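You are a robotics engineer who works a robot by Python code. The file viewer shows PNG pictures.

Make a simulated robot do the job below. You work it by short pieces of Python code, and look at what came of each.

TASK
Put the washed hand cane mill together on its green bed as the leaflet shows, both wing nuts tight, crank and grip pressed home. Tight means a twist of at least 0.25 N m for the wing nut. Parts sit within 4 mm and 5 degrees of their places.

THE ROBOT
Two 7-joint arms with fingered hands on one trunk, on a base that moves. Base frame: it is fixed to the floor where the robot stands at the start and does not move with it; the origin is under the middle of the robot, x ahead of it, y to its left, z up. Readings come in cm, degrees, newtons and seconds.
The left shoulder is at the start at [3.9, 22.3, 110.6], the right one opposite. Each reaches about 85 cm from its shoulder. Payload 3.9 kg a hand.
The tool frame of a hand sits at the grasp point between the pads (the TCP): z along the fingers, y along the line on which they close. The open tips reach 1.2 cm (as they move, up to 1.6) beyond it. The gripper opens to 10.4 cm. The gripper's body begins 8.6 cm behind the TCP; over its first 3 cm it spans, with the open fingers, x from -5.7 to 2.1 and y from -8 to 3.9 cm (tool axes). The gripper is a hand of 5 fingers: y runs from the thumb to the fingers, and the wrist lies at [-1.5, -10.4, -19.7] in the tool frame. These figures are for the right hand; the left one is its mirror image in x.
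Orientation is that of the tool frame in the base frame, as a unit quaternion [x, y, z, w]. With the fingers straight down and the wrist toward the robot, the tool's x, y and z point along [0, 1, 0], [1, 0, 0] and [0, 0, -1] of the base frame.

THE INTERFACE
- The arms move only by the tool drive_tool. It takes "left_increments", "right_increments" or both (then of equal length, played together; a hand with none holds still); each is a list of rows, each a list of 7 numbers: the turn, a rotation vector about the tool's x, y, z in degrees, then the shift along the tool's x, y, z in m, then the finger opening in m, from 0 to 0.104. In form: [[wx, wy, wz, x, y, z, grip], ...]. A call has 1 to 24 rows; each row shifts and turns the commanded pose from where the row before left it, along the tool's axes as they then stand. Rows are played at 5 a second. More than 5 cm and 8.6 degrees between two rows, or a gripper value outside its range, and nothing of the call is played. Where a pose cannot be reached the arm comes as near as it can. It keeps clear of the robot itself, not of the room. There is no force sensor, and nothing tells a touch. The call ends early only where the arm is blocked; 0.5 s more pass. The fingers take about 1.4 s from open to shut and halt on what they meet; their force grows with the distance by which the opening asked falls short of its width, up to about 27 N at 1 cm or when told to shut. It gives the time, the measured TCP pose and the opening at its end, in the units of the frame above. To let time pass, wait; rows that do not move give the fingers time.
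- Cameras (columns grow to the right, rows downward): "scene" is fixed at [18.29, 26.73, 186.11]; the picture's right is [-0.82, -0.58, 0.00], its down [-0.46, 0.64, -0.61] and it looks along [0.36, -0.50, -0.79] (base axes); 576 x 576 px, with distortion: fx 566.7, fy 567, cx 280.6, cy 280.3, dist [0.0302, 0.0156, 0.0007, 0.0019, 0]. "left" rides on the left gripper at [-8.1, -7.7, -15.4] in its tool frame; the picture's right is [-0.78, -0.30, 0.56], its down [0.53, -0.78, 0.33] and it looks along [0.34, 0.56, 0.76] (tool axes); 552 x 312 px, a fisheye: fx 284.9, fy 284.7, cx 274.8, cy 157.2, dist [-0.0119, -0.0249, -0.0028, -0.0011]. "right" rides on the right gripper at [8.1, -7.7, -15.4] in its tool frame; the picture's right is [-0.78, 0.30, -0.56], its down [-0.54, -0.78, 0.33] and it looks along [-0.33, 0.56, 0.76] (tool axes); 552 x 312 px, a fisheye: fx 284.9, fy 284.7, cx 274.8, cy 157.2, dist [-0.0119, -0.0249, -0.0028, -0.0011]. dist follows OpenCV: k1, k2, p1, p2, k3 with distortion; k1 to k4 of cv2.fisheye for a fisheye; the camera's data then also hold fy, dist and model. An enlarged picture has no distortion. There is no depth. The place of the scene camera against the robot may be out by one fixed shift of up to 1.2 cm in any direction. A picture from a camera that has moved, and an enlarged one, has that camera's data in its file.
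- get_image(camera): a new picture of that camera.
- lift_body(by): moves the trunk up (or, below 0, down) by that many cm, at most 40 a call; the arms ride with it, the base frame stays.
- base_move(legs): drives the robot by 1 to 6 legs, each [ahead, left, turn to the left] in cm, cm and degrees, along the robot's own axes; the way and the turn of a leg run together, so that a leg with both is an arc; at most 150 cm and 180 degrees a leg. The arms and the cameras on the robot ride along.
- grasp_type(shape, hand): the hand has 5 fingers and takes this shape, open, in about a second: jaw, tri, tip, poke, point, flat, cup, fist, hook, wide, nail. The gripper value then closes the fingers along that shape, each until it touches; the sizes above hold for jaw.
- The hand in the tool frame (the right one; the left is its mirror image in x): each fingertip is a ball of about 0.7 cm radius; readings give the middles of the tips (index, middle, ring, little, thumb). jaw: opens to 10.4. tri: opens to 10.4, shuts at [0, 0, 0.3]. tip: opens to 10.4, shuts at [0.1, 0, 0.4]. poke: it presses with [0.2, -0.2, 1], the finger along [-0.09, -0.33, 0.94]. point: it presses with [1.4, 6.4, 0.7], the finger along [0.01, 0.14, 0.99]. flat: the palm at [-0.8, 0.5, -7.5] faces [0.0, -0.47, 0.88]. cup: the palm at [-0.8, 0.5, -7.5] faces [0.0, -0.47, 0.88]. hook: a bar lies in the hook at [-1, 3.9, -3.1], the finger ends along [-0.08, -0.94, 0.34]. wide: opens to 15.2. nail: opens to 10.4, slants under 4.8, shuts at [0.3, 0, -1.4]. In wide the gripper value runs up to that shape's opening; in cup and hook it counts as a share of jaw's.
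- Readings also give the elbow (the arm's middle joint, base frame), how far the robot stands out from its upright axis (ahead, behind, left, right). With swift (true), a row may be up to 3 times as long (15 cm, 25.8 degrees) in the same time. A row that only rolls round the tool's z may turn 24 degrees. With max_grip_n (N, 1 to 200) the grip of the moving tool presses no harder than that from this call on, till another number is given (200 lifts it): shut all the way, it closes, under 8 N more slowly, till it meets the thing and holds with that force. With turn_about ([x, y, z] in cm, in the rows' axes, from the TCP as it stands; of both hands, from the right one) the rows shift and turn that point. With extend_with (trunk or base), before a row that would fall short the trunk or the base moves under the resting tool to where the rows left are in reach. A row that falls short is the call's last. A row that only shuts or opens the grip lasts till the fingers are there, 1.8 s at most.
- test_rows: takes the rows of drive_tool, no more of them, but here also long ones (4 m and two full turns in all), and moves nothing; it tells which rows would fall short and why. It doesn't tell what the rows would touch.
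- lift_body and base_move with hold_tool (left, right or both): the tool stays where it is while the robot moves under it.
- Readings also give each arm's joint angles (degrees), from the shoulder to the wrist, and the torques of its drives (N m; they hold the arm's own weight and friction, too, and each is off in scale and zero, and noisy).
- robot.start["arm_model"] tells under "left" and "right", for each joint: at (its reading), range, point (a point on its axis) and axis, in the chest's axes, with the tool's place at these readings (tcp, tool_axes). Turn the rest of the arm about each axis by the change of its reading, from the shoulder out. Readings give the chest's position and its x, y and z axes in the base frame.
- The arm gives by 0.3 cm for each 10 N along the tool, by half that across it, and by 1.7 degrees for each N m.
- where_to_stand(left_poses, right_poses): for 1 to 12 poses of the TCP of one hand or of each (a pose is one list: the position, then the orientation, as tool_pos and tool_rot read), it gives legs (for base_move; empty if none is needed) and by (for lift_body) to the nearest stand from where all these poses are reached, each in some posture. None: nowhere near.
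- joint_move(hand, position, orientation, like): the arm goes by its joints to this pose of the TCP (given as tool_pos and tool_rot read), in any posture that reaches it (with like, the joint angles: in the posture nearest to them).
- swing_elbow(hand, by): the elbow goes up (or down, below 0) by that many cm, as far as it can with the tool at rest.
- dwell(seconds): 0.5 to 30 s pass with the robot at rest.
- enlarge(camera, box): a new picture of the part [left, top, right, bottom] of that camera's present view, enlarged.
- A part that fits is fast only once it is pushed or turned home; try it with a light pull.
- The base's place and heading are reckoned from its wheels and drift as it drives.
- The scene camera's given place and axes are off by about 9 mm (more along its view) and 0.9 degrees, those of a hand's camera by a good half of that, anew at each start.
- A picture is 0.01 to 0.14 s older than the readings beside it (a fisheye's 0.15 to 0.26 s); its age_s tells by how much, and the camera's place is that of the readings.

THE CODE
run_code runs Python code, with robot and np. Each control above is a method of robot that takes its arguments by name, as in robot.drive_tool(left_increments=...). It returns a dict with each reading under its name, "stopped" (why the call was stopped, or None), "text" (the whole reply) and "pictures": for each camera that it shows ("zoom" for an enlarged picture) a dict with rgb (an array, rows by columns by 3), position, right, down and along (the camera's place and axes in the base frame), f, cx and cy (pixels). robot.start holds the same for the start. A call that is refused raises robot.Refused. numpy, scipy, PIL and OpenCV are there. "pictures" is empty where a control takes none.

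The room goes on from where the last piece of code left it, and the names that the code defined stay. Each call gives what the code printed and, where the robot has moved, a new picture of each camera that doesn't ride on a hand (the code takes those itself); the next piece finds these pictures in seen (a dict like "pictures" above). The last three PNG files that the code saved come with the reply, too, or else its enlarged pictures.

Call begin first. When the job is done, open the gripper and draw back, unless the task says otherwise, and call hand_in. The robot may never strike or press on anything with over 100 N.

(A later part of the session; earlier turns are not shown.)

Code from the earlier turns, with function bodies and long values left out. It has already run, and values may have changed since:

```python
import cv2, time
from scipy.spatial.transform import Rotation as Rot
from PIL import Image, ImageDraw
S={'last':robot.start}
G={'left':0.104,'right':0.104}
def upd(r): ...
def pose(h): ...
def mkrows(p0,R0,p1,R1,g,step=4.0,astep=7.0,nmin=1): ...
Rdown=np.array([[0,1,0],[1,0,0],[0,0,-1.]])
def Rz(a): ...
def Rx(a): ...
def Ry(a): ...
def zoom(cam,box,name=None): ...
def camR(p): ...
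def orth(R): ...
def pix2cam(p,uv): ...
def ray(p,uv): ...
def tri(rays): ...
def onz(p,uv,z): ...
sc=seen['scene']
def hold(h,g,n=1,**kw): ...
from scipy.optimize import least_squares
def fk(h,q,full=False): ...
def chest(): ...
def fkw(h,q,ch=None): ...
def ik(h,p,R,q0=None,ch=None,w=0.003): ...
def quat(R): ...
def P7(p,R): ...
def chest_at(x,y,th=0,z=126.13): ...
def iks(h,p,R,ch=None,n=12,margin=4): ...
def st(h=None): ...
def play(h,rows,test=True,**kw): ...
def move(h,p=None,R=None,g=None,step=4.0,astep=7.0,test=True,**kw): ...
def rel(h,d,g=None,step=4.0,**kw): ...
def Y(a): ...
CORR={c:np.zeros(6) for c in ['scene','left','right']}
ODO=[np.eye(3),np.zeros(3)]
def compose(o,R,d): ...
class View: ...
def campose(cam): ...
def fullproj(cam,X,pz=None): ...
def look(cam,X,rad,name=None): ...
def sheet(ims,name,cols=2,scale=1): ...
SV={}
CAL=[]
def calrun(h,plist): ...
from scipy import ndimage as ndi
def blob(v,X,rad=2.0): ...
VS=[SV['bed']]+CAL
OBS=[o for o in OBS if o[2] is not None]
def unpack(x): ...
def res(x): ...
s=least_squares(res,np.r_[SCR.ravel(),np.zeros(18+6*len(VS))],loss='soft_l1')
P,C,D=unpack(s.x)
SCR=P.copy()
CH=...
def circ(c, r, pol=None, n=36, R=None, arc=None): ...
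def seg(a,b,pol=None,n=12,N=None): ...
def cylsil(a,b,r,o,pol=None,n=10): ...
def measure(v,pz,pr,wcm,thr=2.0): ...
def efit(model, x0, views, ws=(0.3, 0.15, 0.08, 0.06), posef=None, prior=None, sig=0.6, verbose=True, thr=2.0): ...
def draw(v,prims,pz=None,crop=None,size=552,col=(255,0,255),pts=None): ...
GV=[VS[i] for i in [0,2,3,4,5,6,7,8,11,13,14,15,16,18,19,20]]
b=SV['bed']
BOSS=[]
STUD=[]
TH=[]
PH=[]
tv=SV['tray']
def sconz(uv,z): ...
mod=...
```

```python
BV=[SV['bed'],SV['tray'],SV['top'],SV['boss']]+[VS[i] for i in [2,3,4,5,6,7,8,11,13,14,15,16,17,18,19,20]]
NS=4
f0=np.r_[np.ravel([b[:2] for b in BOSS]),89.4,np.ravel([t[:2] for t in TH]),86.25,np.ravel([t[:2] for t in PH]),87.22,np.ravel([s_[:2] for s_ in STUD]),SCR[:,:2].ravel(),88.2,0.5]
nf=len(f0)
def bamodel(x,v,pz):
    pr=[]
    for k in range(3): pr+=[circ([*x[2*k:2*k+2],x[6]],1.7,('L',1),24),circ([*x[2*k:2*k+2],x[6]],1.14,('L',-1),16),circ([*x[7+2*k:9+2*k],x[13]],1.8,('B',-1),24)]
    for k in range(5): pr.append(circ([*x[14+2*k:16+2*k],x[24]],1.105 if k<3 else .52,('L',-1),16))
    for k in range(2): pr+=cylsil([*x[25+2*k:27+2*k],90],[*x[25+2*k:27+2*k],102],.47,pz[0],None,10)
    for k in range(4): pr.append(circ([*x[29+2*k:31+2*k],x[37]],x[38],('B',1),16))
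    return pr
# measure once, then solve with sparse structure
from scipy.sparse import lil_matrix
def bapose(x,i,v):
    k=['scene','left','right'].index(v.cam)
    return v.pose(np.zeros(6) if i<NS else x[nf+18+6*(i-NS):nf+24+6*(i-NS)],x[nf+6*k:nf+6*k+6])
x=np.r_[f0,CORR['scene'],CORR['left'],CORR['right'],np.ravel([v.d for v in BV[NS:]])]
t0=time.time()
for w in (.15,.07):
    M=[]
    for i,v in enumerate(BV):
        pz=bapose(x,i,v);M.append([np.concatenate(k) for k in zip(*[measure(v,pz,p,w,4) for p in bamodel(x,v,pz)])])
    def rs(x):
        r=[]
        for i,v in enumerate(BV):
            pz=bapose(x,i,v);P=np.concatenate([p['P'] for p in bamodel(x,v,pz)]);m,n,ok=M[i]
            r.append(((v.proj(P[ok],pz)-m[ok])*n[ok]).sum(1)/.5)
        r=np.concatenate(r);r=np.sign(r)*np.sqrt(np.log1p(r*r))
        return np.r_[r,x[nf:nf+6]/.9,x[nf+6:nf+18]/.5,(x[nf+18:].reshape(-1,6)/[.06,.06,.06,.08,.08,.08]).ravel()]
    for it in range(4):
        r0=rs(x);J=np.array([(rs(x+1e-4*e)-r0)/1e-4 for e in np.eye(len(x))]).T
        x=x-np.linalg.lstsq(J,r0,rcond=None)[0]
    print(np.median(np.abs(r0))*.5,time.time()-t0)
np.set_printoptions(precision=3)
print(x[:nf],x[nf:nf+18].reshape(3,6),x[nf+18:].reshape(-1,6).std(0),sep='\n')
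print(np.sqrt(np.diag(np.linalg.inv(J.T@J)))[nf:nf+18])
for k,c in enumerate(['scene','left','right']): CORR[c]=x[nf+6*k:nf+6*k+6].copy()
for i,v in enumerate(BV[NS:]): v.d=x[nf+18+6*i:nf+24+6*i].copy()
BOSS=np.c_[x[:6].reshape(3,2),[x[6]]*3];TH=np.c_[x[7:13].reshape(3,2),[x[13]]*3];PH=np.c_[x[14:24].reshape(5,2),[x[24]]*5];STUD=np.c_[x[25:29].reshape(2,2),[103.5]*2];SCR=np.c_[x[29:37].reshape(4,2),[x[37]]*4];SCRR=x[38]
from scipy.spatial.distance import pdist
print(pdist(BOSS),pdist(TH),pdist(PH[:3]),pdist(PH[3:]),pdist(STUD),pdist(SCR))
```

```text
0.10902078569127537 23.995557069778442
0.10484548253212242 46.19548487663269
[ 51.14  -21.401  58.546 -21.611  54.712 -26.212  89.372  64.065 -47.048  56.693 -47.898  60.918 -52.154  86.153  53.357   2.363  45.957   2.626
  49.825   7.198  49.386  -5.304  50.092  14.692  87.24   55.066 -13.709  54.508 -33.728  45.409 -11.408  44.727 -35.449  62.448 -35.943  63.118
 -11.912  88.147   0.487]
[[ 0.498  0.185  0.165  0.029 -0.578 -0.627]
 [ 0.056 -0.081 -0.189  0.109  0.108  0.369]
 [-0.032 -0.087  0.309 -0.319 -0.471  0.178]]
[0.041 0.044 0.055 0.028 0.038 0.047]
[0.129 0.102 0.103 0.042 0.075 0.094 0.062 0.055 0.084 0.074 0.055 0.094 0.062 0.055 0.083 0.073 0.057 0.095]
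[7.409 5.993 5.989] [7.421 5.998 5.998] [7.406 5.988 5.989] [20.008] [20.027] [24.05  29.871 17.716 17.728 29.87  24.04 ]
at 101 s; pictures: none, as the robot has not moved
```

```python
np.set_printoptions(precision=2)
BEDC=STUD[:,:2].mean(0);BEDA=np.degrees(np.arctan2(*(STUD[0]-STUD[1])[[1,0]]))-90;print(BEDC,BEDA)
def bed(x,y,z): return np.r_[BEDC+(Rz(BEDA)@[x,y,0])[:2],z]
def tobed(P): P=np.atleast_2d(P);return np.c_[(P[:,:2]-BEDC)@Rz(BEDA)[:2,:2],P[:,2]]
print(tobed(BOSS),tobed(SCR))
def rect(c,a,x0,x1,y0,y1,z,pol=None,n=12,R=None):
    R=Rz(a) if R is None else R;c=np.r_[c,0][:3];C=[c+R@[*q,z] for q in [(x0,y0),(x1,y0),(x1,y1),(x0,y1)]]
    Ns=[(0,-1,0),(1,0,0),(0,1,0),(-1,0,0)]
    return [seg(C[i],C[(i+1)%4],pol,n,N=R@Ns[i]) for i in range(4)]
TA=np.degrees(np.arctan2(*(TH[0]-TH[1])[[1,0]]));TC=(TH[0]+TH[1])[:2]/2-(Rz(TA)@[0,2.215,0])[:2];print('tray',TC,TA)
tv=SV['tray']
for uv in [(203,96),(542,232),(381,484),(28,331)]: print(Rz(-TA)@(tv.onz(uv,88.2)-[*TC,0]))
tviews=[tv]+[VS[i] for i in [13,14,16,18,19,20]]
mod=lambda x,v,pz:rect(TC,TA,*x,('B',1),20)
x=efit(mod,[-6.6,6.6,-6,5.7,88.2],tviews,ws=(.5,.3,.15,.08));print(x,efit.sd);TRAYD=x
ims=[draw(v,mod(x,0,0),crop=1.2) for v in tviews[:2]]
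b=SV['bed']
for uv in [(470,283),(494,301),(409,399),(384,380)]: print(tobed(b.onz(uv,89.9)))
mod=lambda x,v,pz:rect(BEDC,BEDA,*x,('L',1),12)
x=efit(mod,[-10.3,-7.8,-7.5,2.3,89.9],GV,ws=(.6,.4,.3,.15,.08));print(x,efit.sd);SLOTO=x
ims+=[draw(v,mod(x,0,0),crop=1.2) for v in [GV[0],GV[8]]]
sheet(ims,'a.png')
```

```text
[ 54.79 -23.72] -1.598119826062188
[[-3.71  2.22 89.37]
 [ 3.7   2.21 89.37]
 [-0.01 -2.49 89.37]] [[ -9.72  12.04  88.15]
 [ -9.73 -12.01  88.15]
 [  8.   -12.01  88.15]
 [  8.    12.03  88.15]]
tray [ 60.63 -49.67] 6.577096090633345
[ 7.3  -6.89 88.2 ]
[-7.52 -6.87 88.2 ]
[-7.52  7.39 88.2 ]
[ 7.29  7.36 88.2 ]
fit n 470 inl 0.69 med px 0.42
[-6.88  6.68 -7.46  5.35 87.73] [0.02 0.02 0.06 0.04 0.06]
[[-8.59 -7.26 89.9 ]]
[[-10.55  -7.07  89.9 ]]
[[-10.41   1.95  89.9 ]]
[[-8.43  1.81 89.9 ]]
fit n 768 inl 0.95 med px 0.10
[-10.61  -8.43  -7.     2.03  90.2 ] [0.   0.   0.   0.   0.01]
at 101 s; pictures: a.png
```

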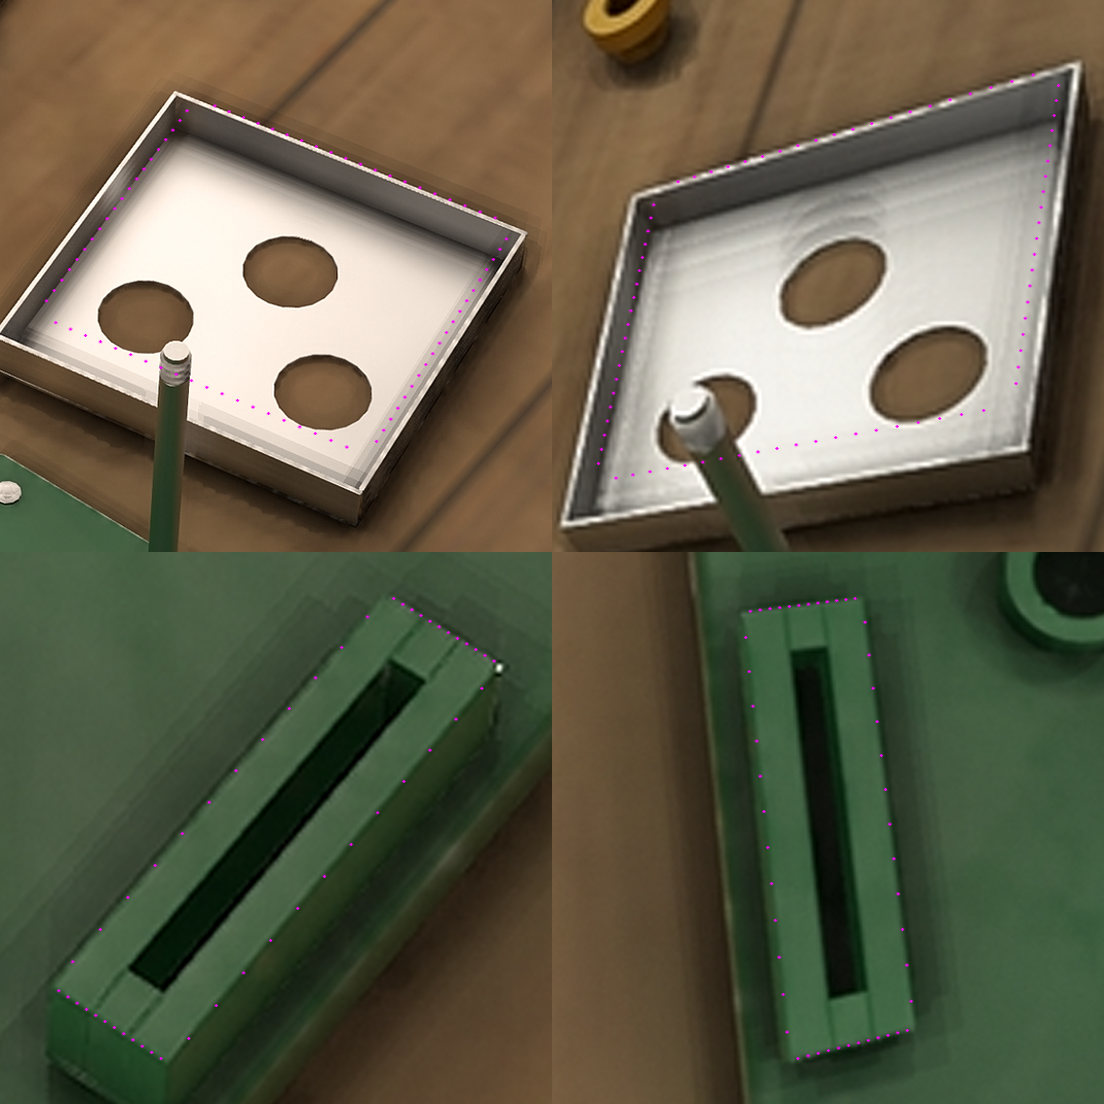

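```python
mod=lambda x,v,pz:rect(TC,TA,*x,('B',1),20)
x=efit(mod,[-7.52,7.3,-6.88,7.38,88.2],tviews,ws=(.2,.12,.08));print(x,efit.sd);TRAYD=x
ims=[draw(v,mod(x,0,0),crop=1.2) for v in tviews[:2]]
mod=lambda x,v,pz:rect(BEDC,BEDA,*x,90.2,('L',-1),12)
x=efit(mod,[-9.85,-9.15,-6.1,1.1],GV,ws=(.2,.15,.08));print(x,efit.sd);SLOTI=x
ims+=[draw(v,mod(x,0,0),crop=1.2) for v in [GV[0],GV[8]]]
sheet(ims,'a.png')
move('right',[52,-45,112],Y(0))
r=upd(robot.grasp_type(shape='wide',hand='right'));print(r['right_grip_width'],r['right_fingertips'])
r=hold('right',0.152,3);print(r['right_grip_width'],r['right_fingertips'])
v1=look('scene',[52,-45,117],13)
r=hold('right',0.146,2);print(r['right_grip_width'],r['right_fingertips'])
r=hold('right',0.152,3)
v2=look('left',[52,-45,117],12)
sheet([v1,v2],'b.png')
```

```text
fit n 524 inl 0.99 med px 0.16
[-7.56  7.46 -7.07  7.37 88.12] [0.01 0.02 0.03 0.02 0.03]
fit n 768 inl 0.99 med px 0.08
[-9.87 -9.17 -6.04  1.08] [0. 0. 0. 0.]
15.07 [[0.58, 8.16, -1.49], [-1.09, 8.26, -1.17], [-2.78, 7.41, -1.2], [-4.54, 6.97, -2.89], [-0.03, -8.38, -1.38]]
15.1 [[0.58, 8.16, -1.49], [-1.11, 8.32, -1.28], [-2.73, 8.26, -1.72], [-4.48, 7.67, -3.71], [-0.13, -8.38, -1.49]]
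14.61 [[0.62, 7.63, -0.98], [-1.09, 7.84, -1.04], [-2.71, 8.02, -1.33], [-4.44, 7.63, -3.47], [-0.04, -7.54, -0.88]]
at 107 s; pictures: scene, a.png, b.png
```

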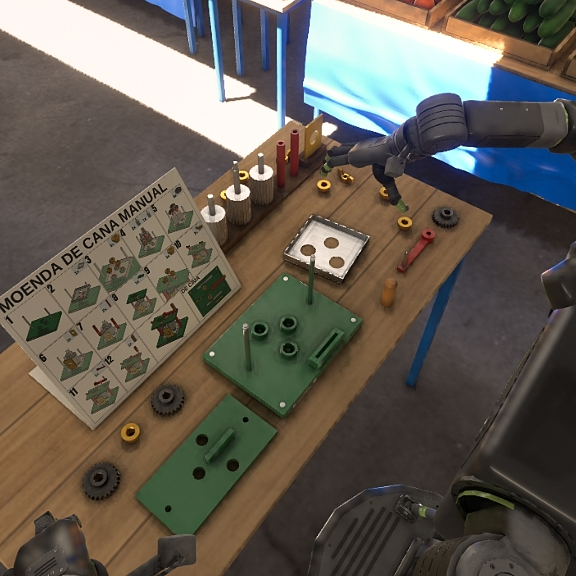

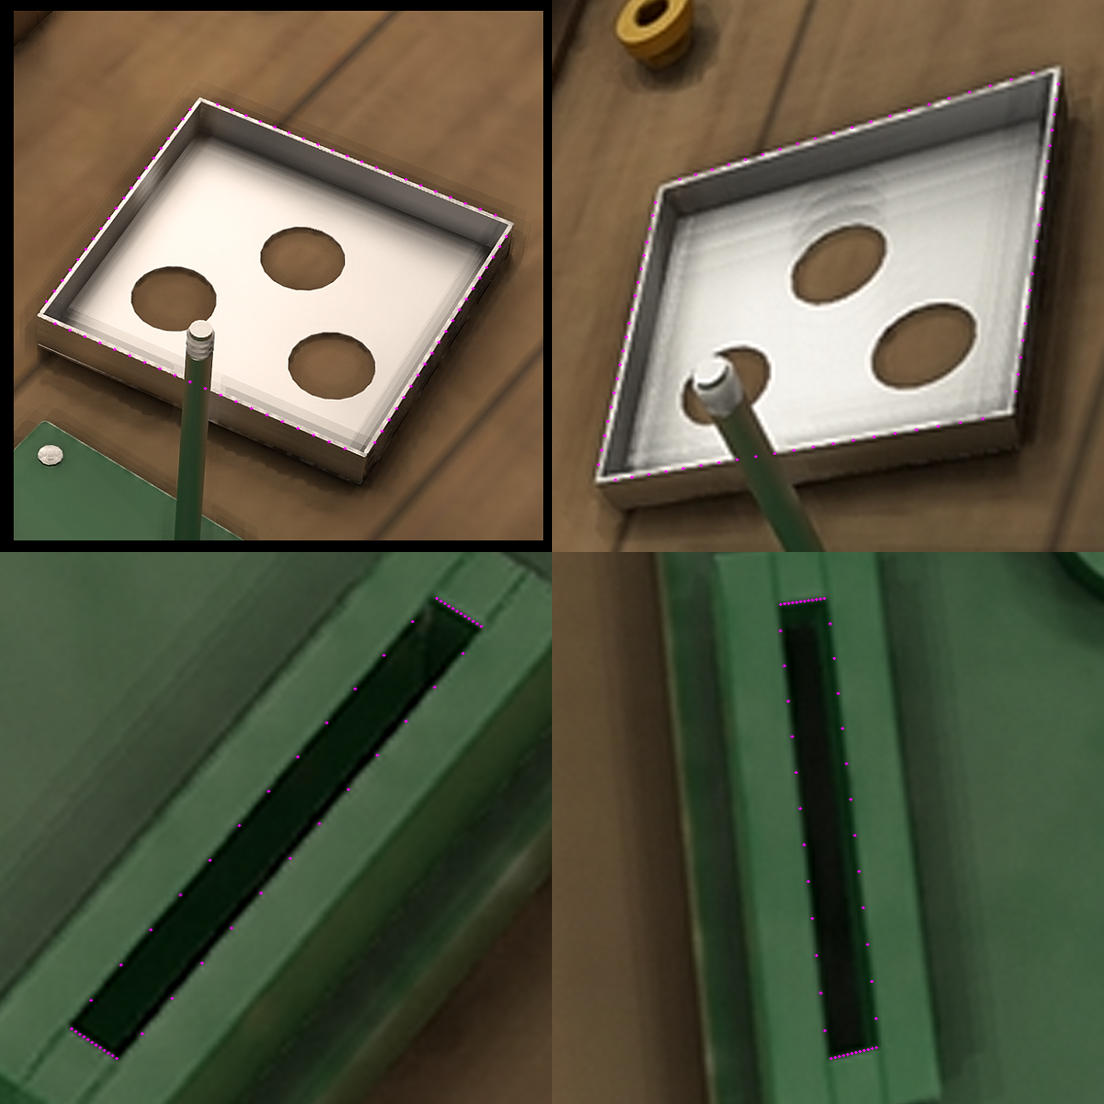

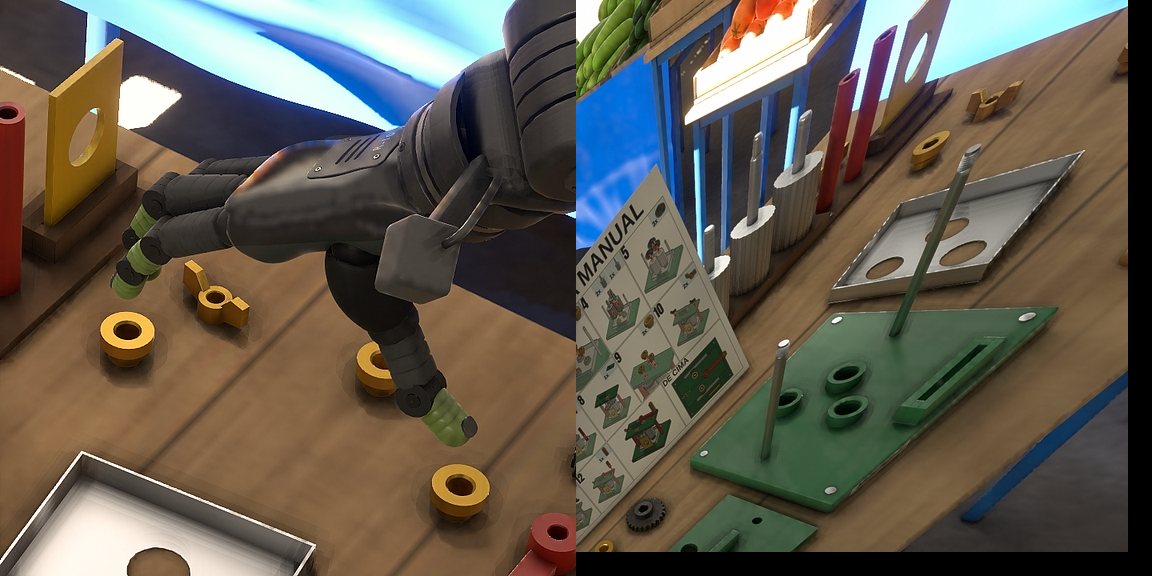

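```python
G['right']=0.104
r=upd(robot.grasp_type(shape='tri',hand='right'))
p=np.array([50,-40,118.]);xx=campose('scene')[0]-p;xx/=np.linalg.norm(xx);yy=np.cross(xx,[0,0,1]);yy/=np.linalg.norm(yy);R=np.c_[xx,yy,np.cross(xx,yy)]
move('right',p,R);st('right')
ims=[]
for g in [0.045,0.03,0.012,0.002]:
    hold('right',g,2);upd(robot.dwell(seconds=0.5));pp,RR=pose('right')
    v=look('scene',pp+RR@[0,0,-4],9)
    # rectify to tool y-z plane
    yy_,zz_=np.meshgrid(np.linspace(-8,8,560),np.linspace(-12,4,560));Q=v.proj(pp+np.stack([0*yy_,yy_,zz_],-1)@RR.T).astype(np.float32)
    im=cv2.remap(v.rgb,Q[...,0],Q[...,1],cv2.INTER_CUBIC)
    for k in range(0,17,2): im[:,min(k*35,559)]=(255,255,0) if k==8 else (90,90,200);im[min(k*35,559),:]=(255,255,0) if k==12 else (90,90,200)
    ims.append(im)
sheet(ims,'a.png')
```

```text
right [ 50.07 -40.02 117.98] ypr [19.56 17.23 39.56] w 10.23 q [ 79.  74. -65. 100. 127. -64.  10.] el [ 20. -68. 124.] t 110.3 None
at 118 s; pictures: scene, a.png
```

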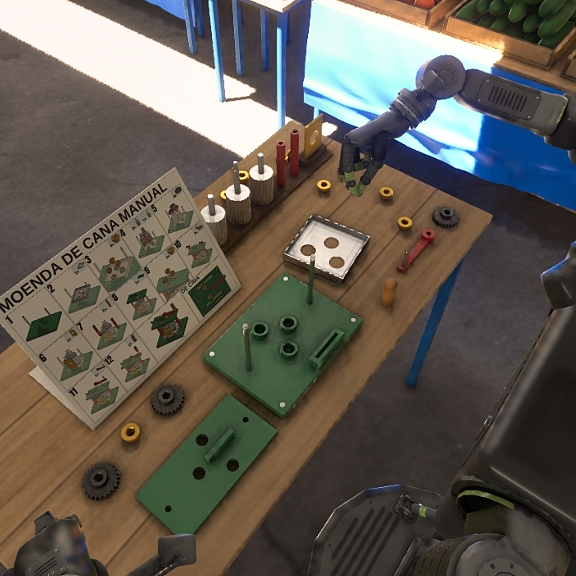

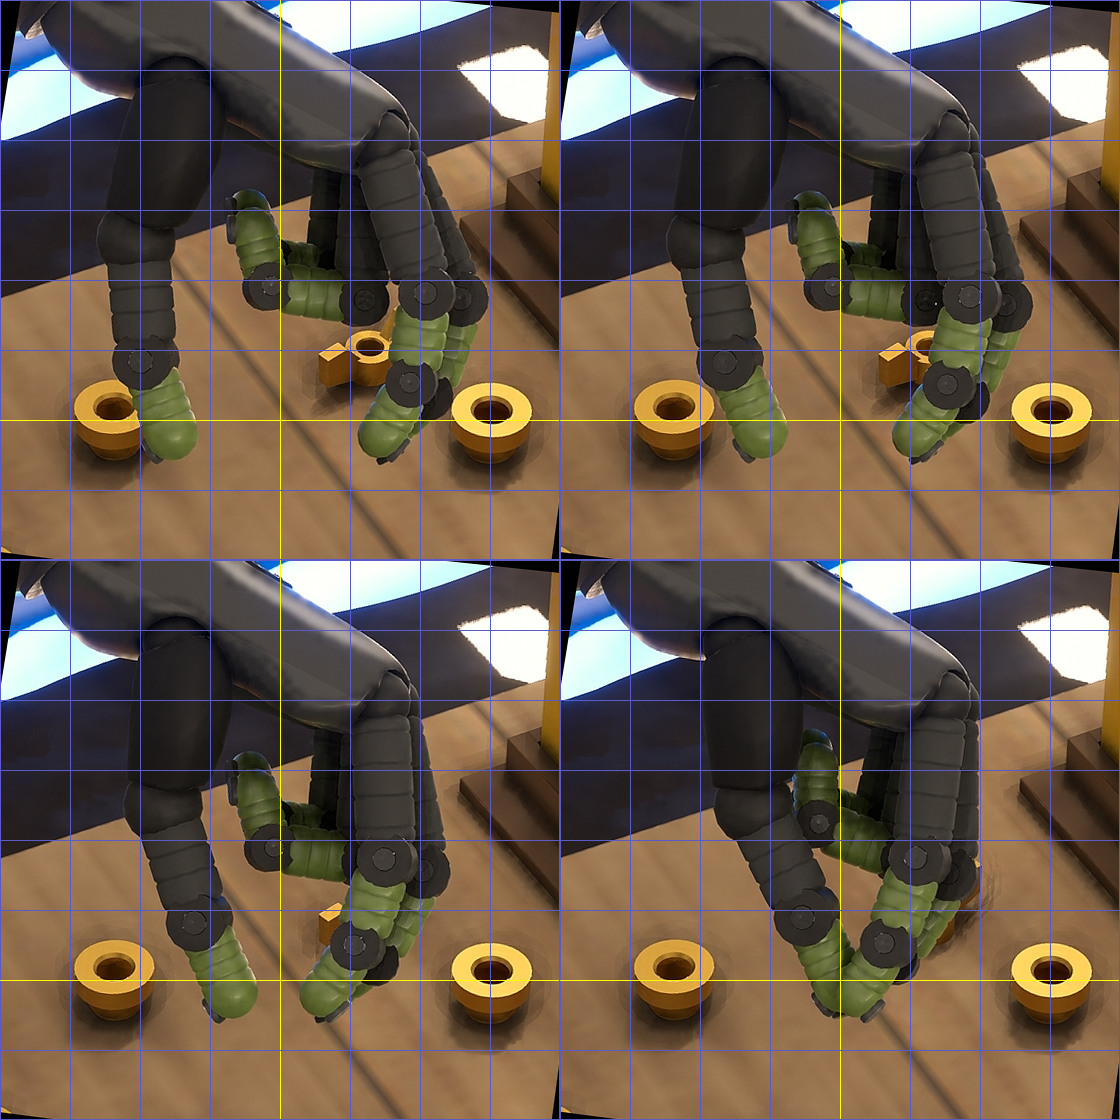

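```python
move('right',[48,-45,116],Y(45),0.06)
move('right',[45,-50,112],Y(100));st('right')
upd(robot.dwell(seconds=0.5))
f1=robot.get_image(camera='right')['pictures']['right']
v=View('right',zoom('right',[10,0,260,250]))
s1=View('scene',zoom('scene',[300,250,576,526]))
ims=[]
for vv in [v,s1]:
    prs=[seg([x_,-15,0],[x_,-15,130],None,27) for x_ in (15,25,35)]+[seg([0,-15,86],[35,-15,86],None,36)]
    ims.append(draw(vv,prs))
sheet(ims,'a.png');Image.fromarray(f1['rgb']).resize((1104,624)).save('b.png')
```

```text
right [ 45.01 -49.94 112.1 ] ypr [100.21   0.1   -0.12] w 6.03 q [ 79.  73. -65.  94. 124. -96. -74.] el [ 20. -68. 124.] t 122.5 None
at 123 s; pictures: scene, a.png, b.png
```

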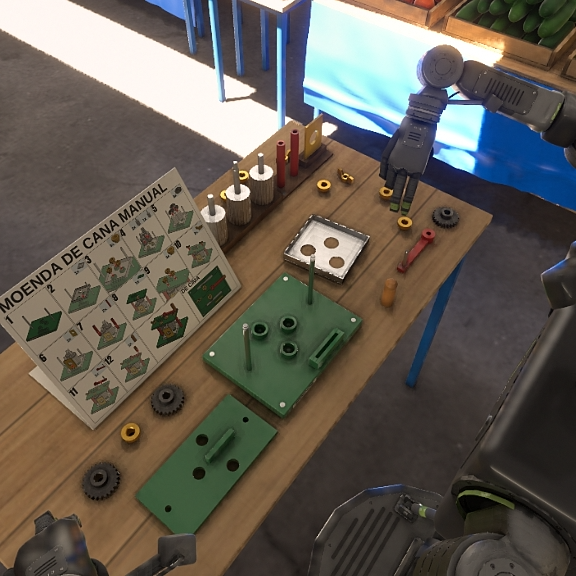

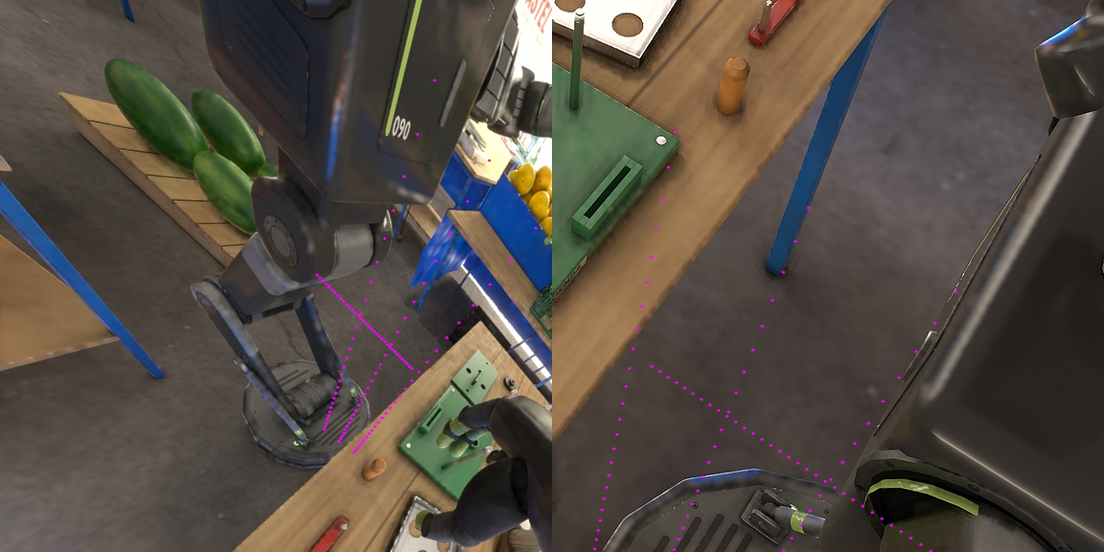

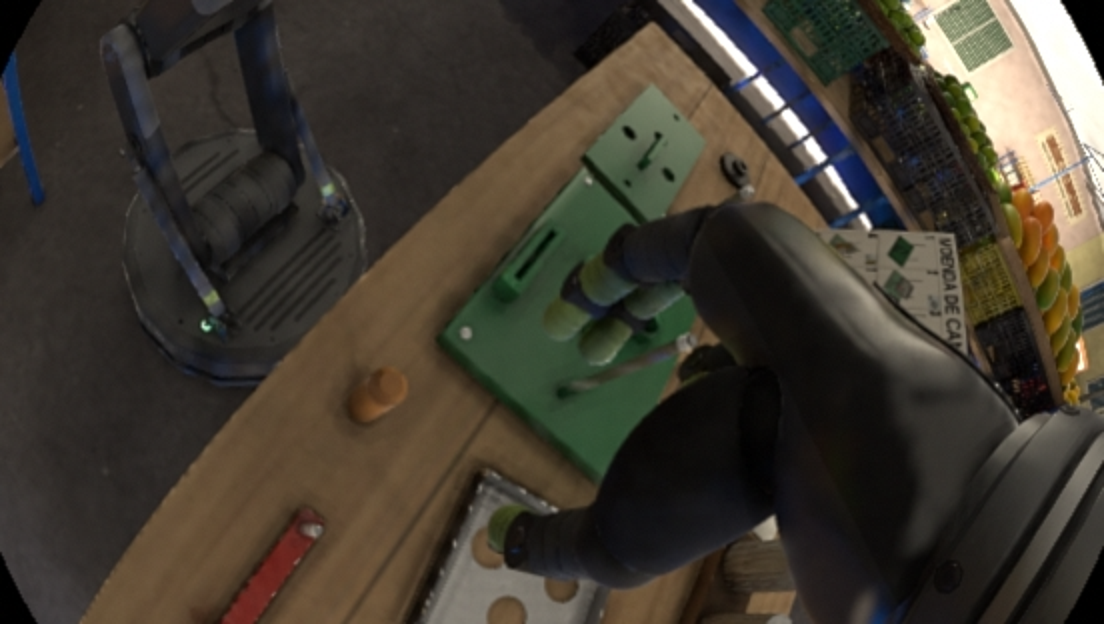

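```python
def settle(): return upd(robot.dwell(seconds=0.6))
ZT=86.0
IT={'b1':sconz((404,222),88.2),'b2':sconz((386,191),88.2),'b3':sconz((323,185),88.2),'gearR':sconz((446,213),88),'hub':sconz((429,235),88),'pin':sconz((404,262),88),'grip':sconz((389,292),89),'wn1':sconz((345,176),87.5)}
print(IT)
PV={k:[] for k in IT}
def survey(h,keys,rad=4.5):
    settle();out=[]
    for k in keys:
        uv=fullproj(h,IT[k])[0]
        if 20<uv[0]<530 and 15<uv[1]<297:
            v=look(h,IT[k],rad);PV[k].append(v);out.append(v)
    return out
move('right',[50,-60,103],Y(70),0.104); a=survey('right',['grip','pin','hub','b1'])
move('right',[50,-72,102],Y(30)); b=survey('right',['grip','pin','hub','b1','gearR'])
move('right',[56,-68,100],Y(0)); c=survey('right',['grip','pin','hub','b1','gearR'])
sheet(a+b+c,'a.png',cols=4,scale=0.7)
```

```text
{'b1': array([ 49.75, -66.22,  88.2 ]), 'b2': array([ 58.49, -72.97,  88.2 ]), 'b3': array([ 72.32, -65.59,  88.2 ]), 'gearR': array([ 43.15, -74.94,  88.  ]), 'hub': array([ 43.12, -66.12,  88.  ]), 'pin': array([ 43.84, -55.49,  88.  ]), 'grip': array([ 42.13, -45.42,  89.  ]), 'wn1': array([ 70.03, -72.36,  87.5 ])}
at 136 s; pictures: scene, a.png
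```

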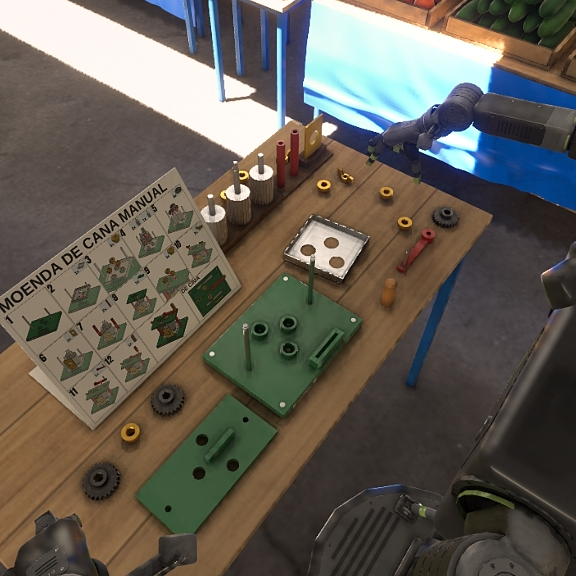

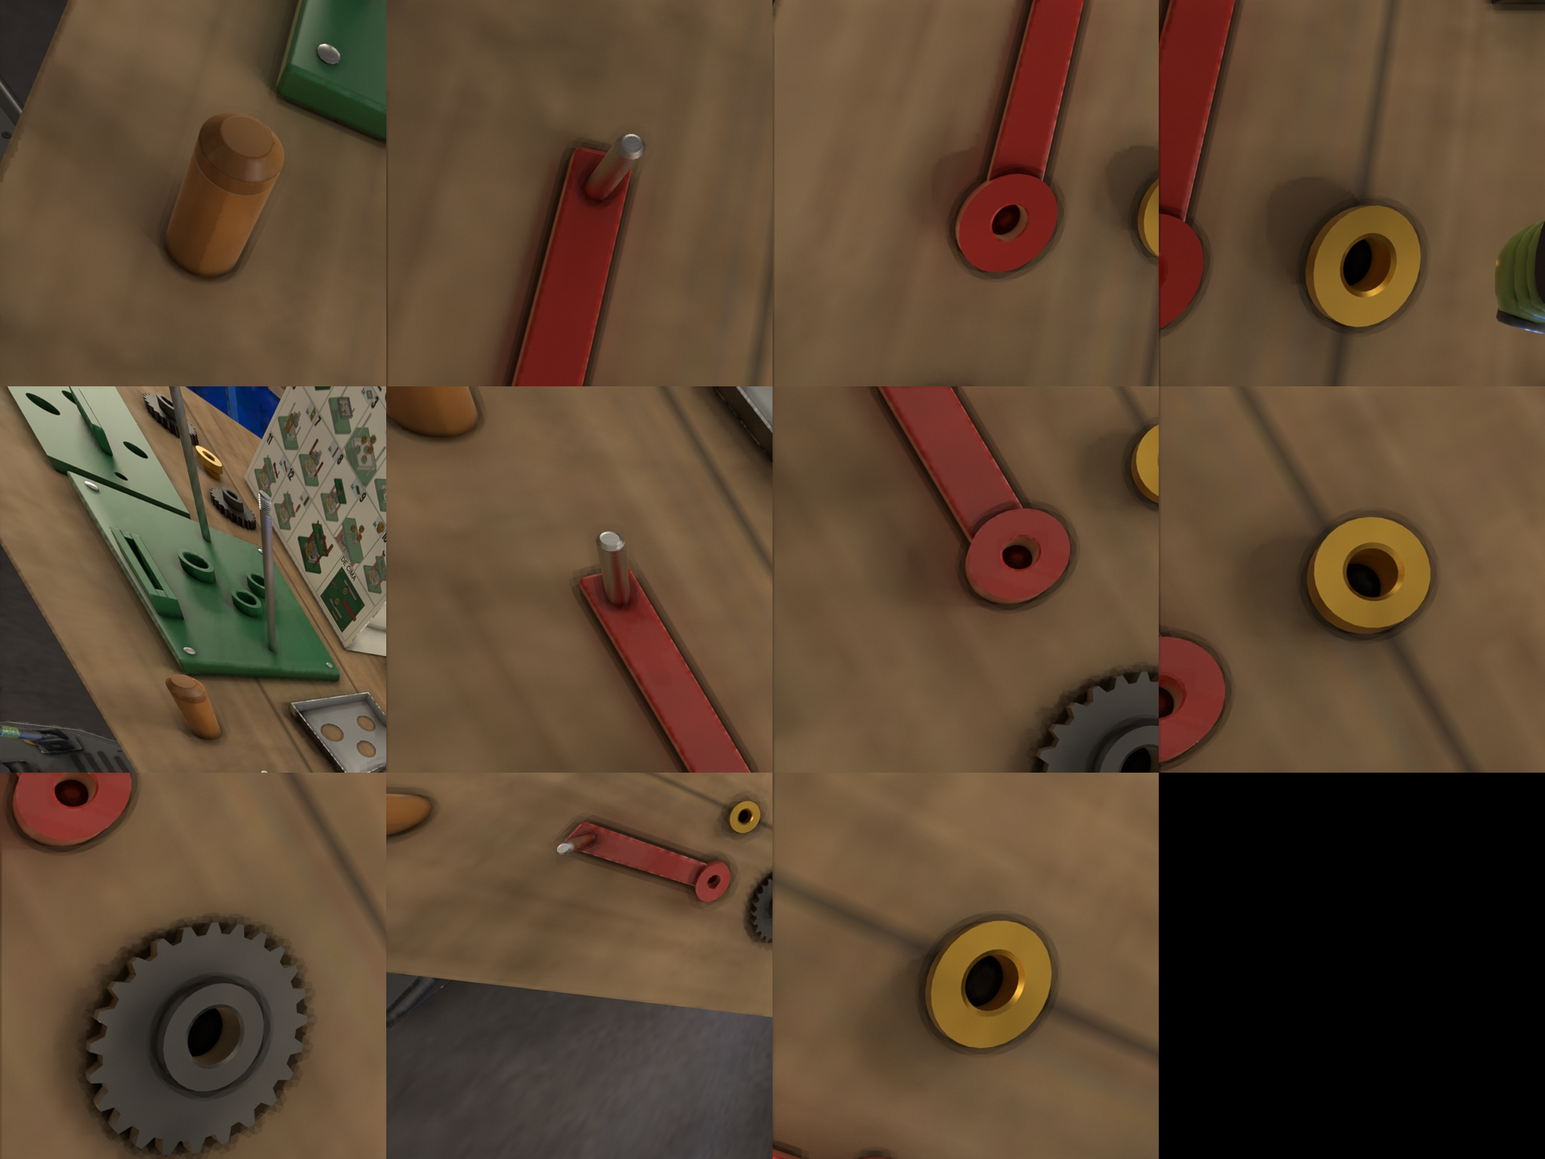

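```python
move('right',[50,-60,118],Y(20))
for k in ['b1','gearR','hub','pin','grip','b2','b3','wn1']: PV[k].append(look('scene',IT[k],3))
ims=[]
mod=lambda x,v,pz:[circ(x[:3],x[3],('Y',1)),circ(x[:3],x[4],('L',-1))]
x=efit(mod,[*IT['b1'],1.6,.8],PV['b1'],ws=(.5,.3,.15,.08));print('bush',x,efit.sd);xb=x;IT['b1']=x[:3]
ims+=[draw(v,mod(x,0,0),crop=2) for v in PV['b1'][-1:]]
mod=lambda x,v,pz:[circ(x[:3],x[3],('R',1)),circ(x[:3],x[4],('R',-1))]
x=efit(mod,[*IT['hub'],1.4,.5],PV['hub'],ws=(.5,.3,.15,.08));print('hub',x,efit.sd);IT['hub']=x[:3]
ims+=[draw(v,mod(x,0,0),crop=2) for v in PV['hub'][-1:]]
mod=lambda x,v,pz:[circ(x[:3],x[3],('L',1)),circ(x[:3],x[4],('L',-1))]
x=efit(mod,[*sconz((390+342/6,195+104/6),88.2),1.3,.7],PV['gearR'],ws=(.5,.3,.15,.08));print('gear',x,efit.sd);IT['gearR']=x[:3]
ims+=[draw(v,mod(x,0,0),crop=3) for v in PV['gearR'][-2:]]
sheet(ims,'a.png')
sheet([PV['pin'][-1],PV['grip'][-1]],'b.png')
```

```text
fit n 261 inl 0.40 med px 0.82
bush [ 49.67 -66.43  88.05   1.65   0.77] [0.   0.   0.01 0.   0.  ]
fit n 205 inl 0.71 med px 0.42
hub [ 43.42 -66.51  88.     1.5    0.53] [0.   0.   0.01 0.   0.  ]
fit n 139 inl 0.84 med px 0.42
gear [ 42.97 -74.92  88.4    1.4    0.74] [0.   0.   0.01 0.   0.  ]
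at 143 s; pictures: scene, a.png, b.png
```

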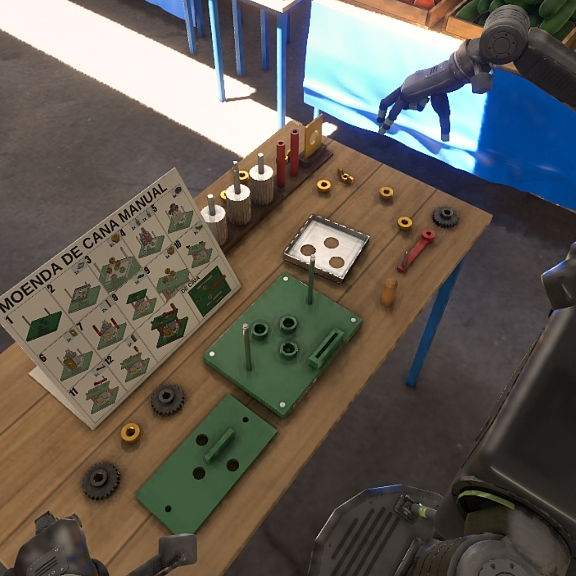

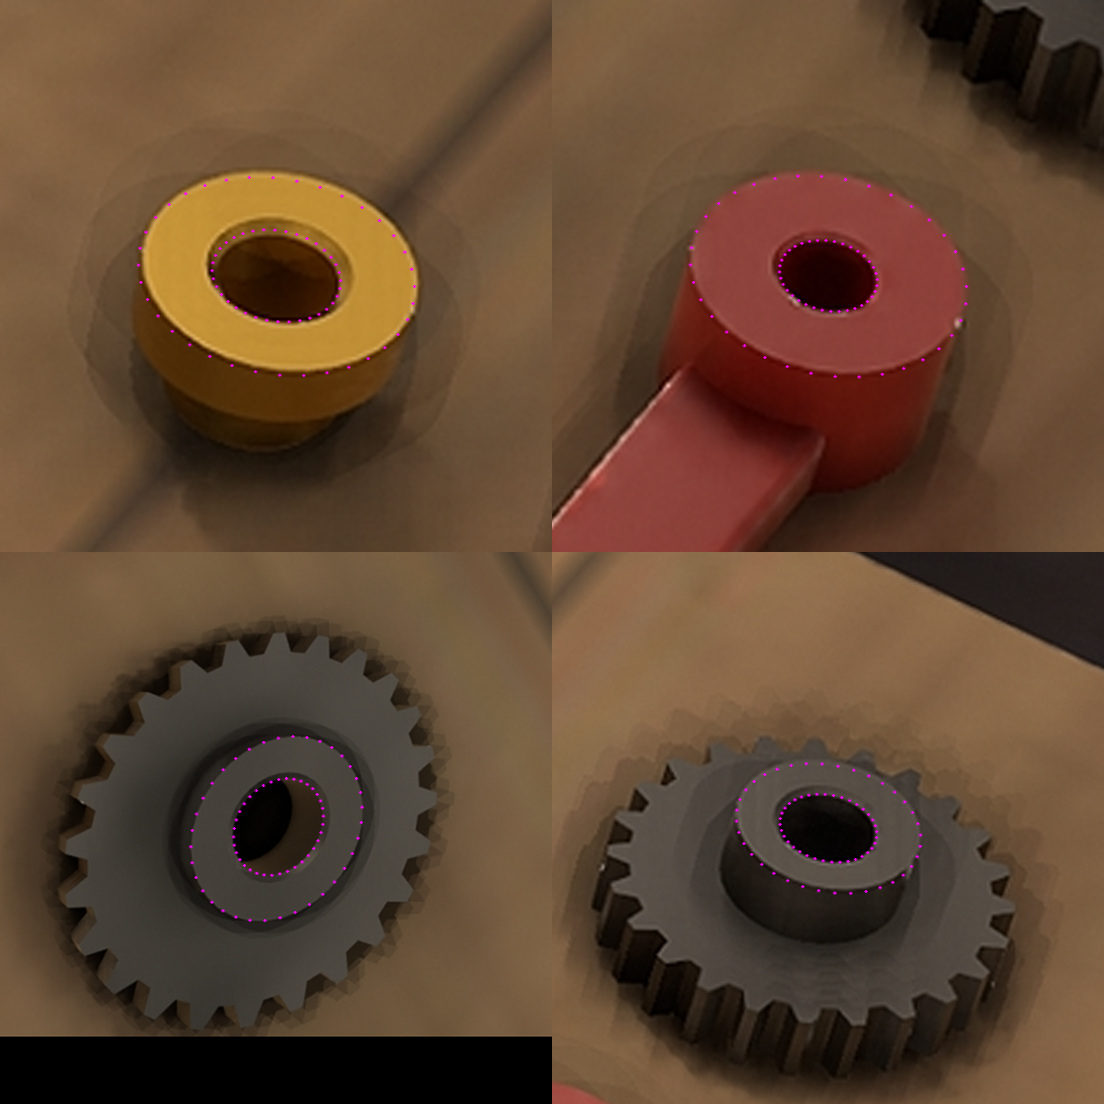

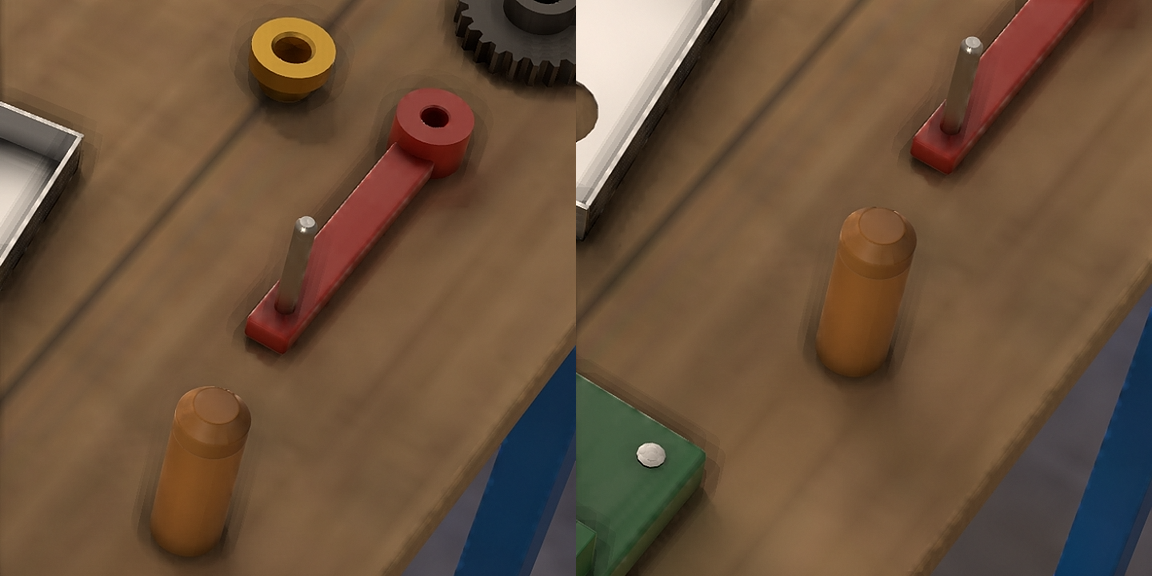

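```python
def wpose(h):
    p,R=pose(h);return ODO[0]@p+ODO[1],ODO[0]@R
def wmove(h,p=None,R=None,g=None,**kw):
    return move(h,None if p is None else ODO[0].T@(np.array(p,float)-ODO[1]),None if R is None else ODO[0].T@R,g,**kw)
def wst(h):
    p,R=wpose(h);r=S['last'];print(h,'W',p,'ypr',Rot.from_matrix(R@Rdown.T).as_euler('ZYX',degrees=True),'w',r[h+'_grip_width'],'q',np.array(r[h+'_joint angles']).round(0),'el',np.array(r[h+'_elbow']).round(0))
LM={'screws':True,'boss':[0,1,2],'studs':True,'slot':True}
def landmarks(v,pz):
    pr=[]
    if LM['screws']: pr+=[circ(s_,SCRR,('B',1),20) for s_ in SCR]
    for k in LM['boss']: pr+=[circ(BOSS[k],1.7,('L',1),24),circ(BOSS[k],1.14,('L',-1),16)]
    if LM['studs']:
        for s_ in STUD: pr+=cylsil([*s_[:2],91],[*s_[:2],102],.47,pz[0],None,10)
    if LM['slot']: pr+=rect(BEDC,BEDA,*SLOTI,90.2,('L',-1),8)+rect(BEDC,BEDA,*SLOTO,('L',1),8)
    return pr
def register(views):
    # planar odometry correction, first from screw blobs then from edges
    def pf(x,i,v):
        o,R=compose(v.on,v.Rn,CORR[v.cam]);A=Rz(x[2]);c=np.r_[BEDC,0]
        return compose(A@(o-c)+c+[x[0],x[1],0],A@R,x[3+6*i:9+6*i])
    a0=Rot.from_matrix(ODO[0]).as_euler('zyx',degrees=True)[0];c=np.r_[BEDC,0];t0=ODO[1]+ODO[0]@c-c
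    x=np.r_[t0[:2],a0,np.zeros(6*len(views))]
    pri=lambda x:(x[3:].reshape(-1,6)/[.06,.06,.06,.06,.06,.06]).ravel()
    ob=[(i,j,blob(v,SCR[j],2.5)) for i,v in enumerate(views) for j in range(4)];ob=[o for o in ob if o[2] is not None]
    if len(ob)>=2: x=least_squares(lambda x:np.r_[np.ravel([views[i].proj(SCR[j],pf(x,i,views[i]))-uv for i,j,uv in ob]),pri(x)],x,loss='soft_l1').x
    x=efit(lambda x,v,pz:landmarks(v,pz),x,views,(.2,.1,.06),pf,pri)
    ODO[0]=Rz(x[2]);ODO[1]=c-ODO[0]@c+[x[0],x[1],0]
    for i,v in enumerate(views): v.odo=(ODO[0].copy(),ODO[1].copy());v.d=x[3+6*i:9+6*i].copy()
    print('blobs',len(ob),'odo',x[:3],'dev',x[3:].reshape(-1,6))
move('left',[34,30,118],Y(-15))
move('right',[42,-45,118],Y(30))
r=upd(robot.base_move(legs=[[12,-7,0]]));print(r['stopped'],r['robot x, y, heading'],r['time_s'])
RV=[]
for p,a in [([54,-33,116],45),([54,-28,115],75),([50,-34,114],25)]:
    wmove('right',p,Y(a));settle();RV.append(look('right',[54,-23,91],14))
register(RV)
sheet([draw(v,landmarks(v,v.pose())) for v in RV],'a.png',cols=3)
```

```text
None [19.86, -21.96, -0.4] 151.9
NOT PLAYED: right hand would fall short: row 8 (row 8: joint 4 at its end (1 is at the shoulder); short by 1.0 cm and 6.0 degrees; the last pose is in reach with the trunk moved by -5.0 cm; with extend_with the robot looks for a place from which the rows are in reach)
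right fingertips at the last pose, as now bent (base frame): [[54.8, -30.8, 113.6], [55.7, -32.2, 113.6], [50.4, -36.6, 119.4], [50.8, -37.7, 120.1], [44.7, -36.6, 113.8]]
Traceback (most recent call last):
  File "code29", line 36, in <module>
    wmove('right',p,Y(a));settle();RV.append(look('right',[54,-23,91],14))
    ~~~~~^^^^^^^^^^^^^^^^
  File "code29", line 5, in wmove
    return move(h,None if p is None else ODO[0].T@(np.array(p,float)-ODO[1]),None if R is None else ODO[0].T@R,g,**kw)
  File "code14", line 20, in move
    return play(h,mkrows(p0,R0,p0 if p is None else np.array(p,float),R0 if R is None else R,G[h] if g is None else g,step,astep),test,**kw)
  File "code14", line 13, in play
    print('NOT PLAYED:',t); raise RuntimeError('unreachable')
                            ^^^^^^^^^^^^^^^^^^^^^^^^^^^^^^^^^
RuntimeError: unreachable
at 160 s; pictures: scene, 260_zoom.png, 264_zoom.png
```

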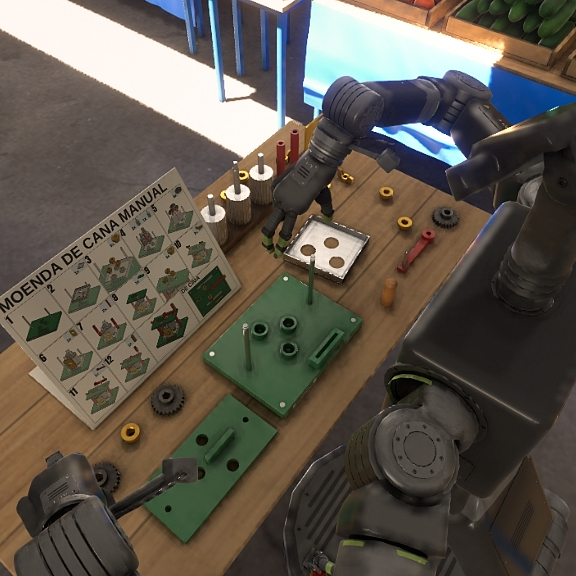

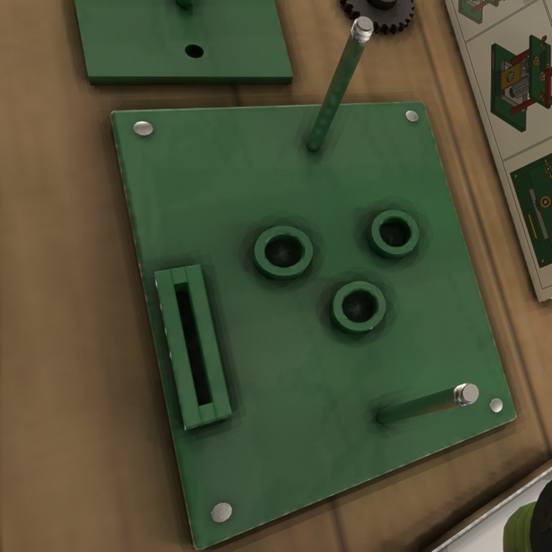

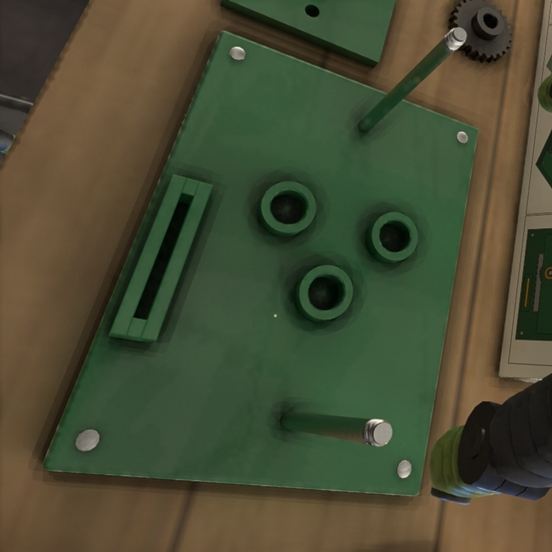

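```python
register(RV); wst('right'); wst('left'); print(S['last']['chest position'])
sheet([draw(v,landmarks(v,v.pose())) for v in RV],'a.png',cols=3)
```

```text
fit n 608 inl 0.97 med px 0.10
blobs 6 odo [-0.08 -0.03 -0.03] dev [[ 0.03  0.03  0.    0.01  0.01 -0.  ]
 [-0.07 -0.01  0.08  0.07 -0.04  0.07]]
right W [ 53.72 -28.24 114.92] ypr [74.57  0.33 -0.16] w 9.58 q [ 80.  44. -60. 124.  94. -76.   4.] el [ 46. -66. 123.]
left W [ 46.29  23.15 117.97] ypr [-15.15   0.07  -0.09] w 10.21 q [106. 113. -75. 124. 103. -81.  -1.] el [ 10.  32. 124.]
[17.07, -21.7, 125.9]
at 160 s; pictures: a.png
```

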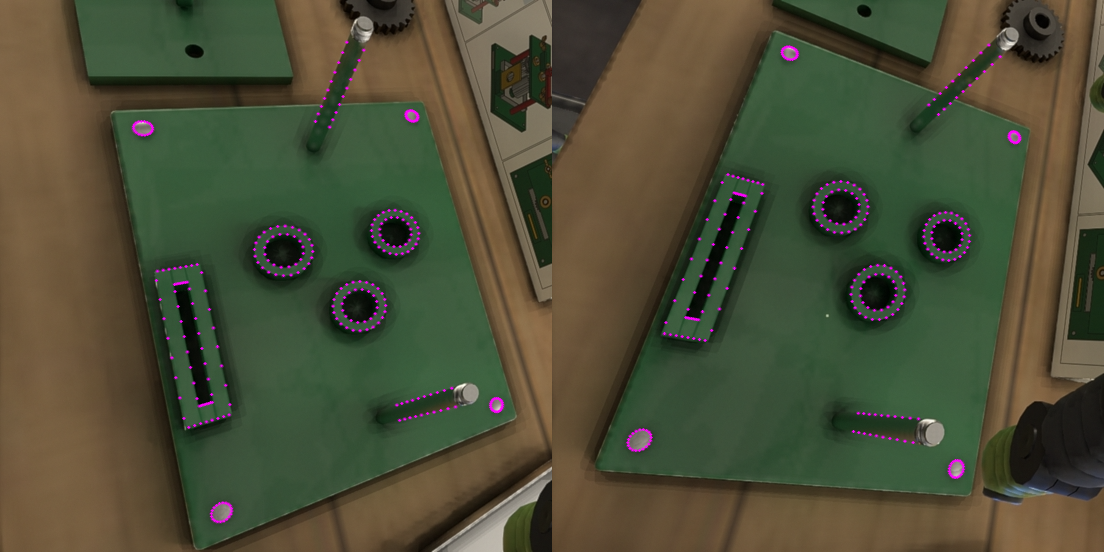

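```python
PT=np.r_[TC+(Rz(TA)@[7.42,0.15,0])[:2],87.7];RT=Y(TA)@Rx(20)
wmove('right',[60,-42,114],Y(40),0.05)
wmove('right',PT+[0,0,16],RT,0.025);wst('right')
wmove('right',PT+[0,0,3.0],RT);settle();wst('right')
def tipsw(h):
    p,R=wpose(h);return p+np.array(S['last'][h+'_fingertips'])@R.T
print(tipsw('right'),PT)
sheet([look('scene',PT,7),look('right',PT,7)],'a.png')
```

```text
right W [ 67.92 -48.69 103.78] ypr [ 6.41 19.92 -0.35] w 2.62 q [ 75.  53. -69.  97.  72. -86.  35.] el [ 42. -69. 121.]
right W [ 68.02 -48.5   90.67] ypr [ 6.79 20.05  0.38] w 2.62 q [ 63.  51. -74.  92.  63. -71.  35.] el [ 41. -68. 116.]
[[ 69.52 -47.45  89.6 ]
 [ 69.87 -49.16  89.6 ]
 [ 69.57 -50.89  96.2 ]
 [ 69.86 -52.05  96.79]
 [ 65.98 -48.89  91.1 ]] [ 67.99 -48.67  87.7 ]
at 168 s; pictures: scene, a.png
```

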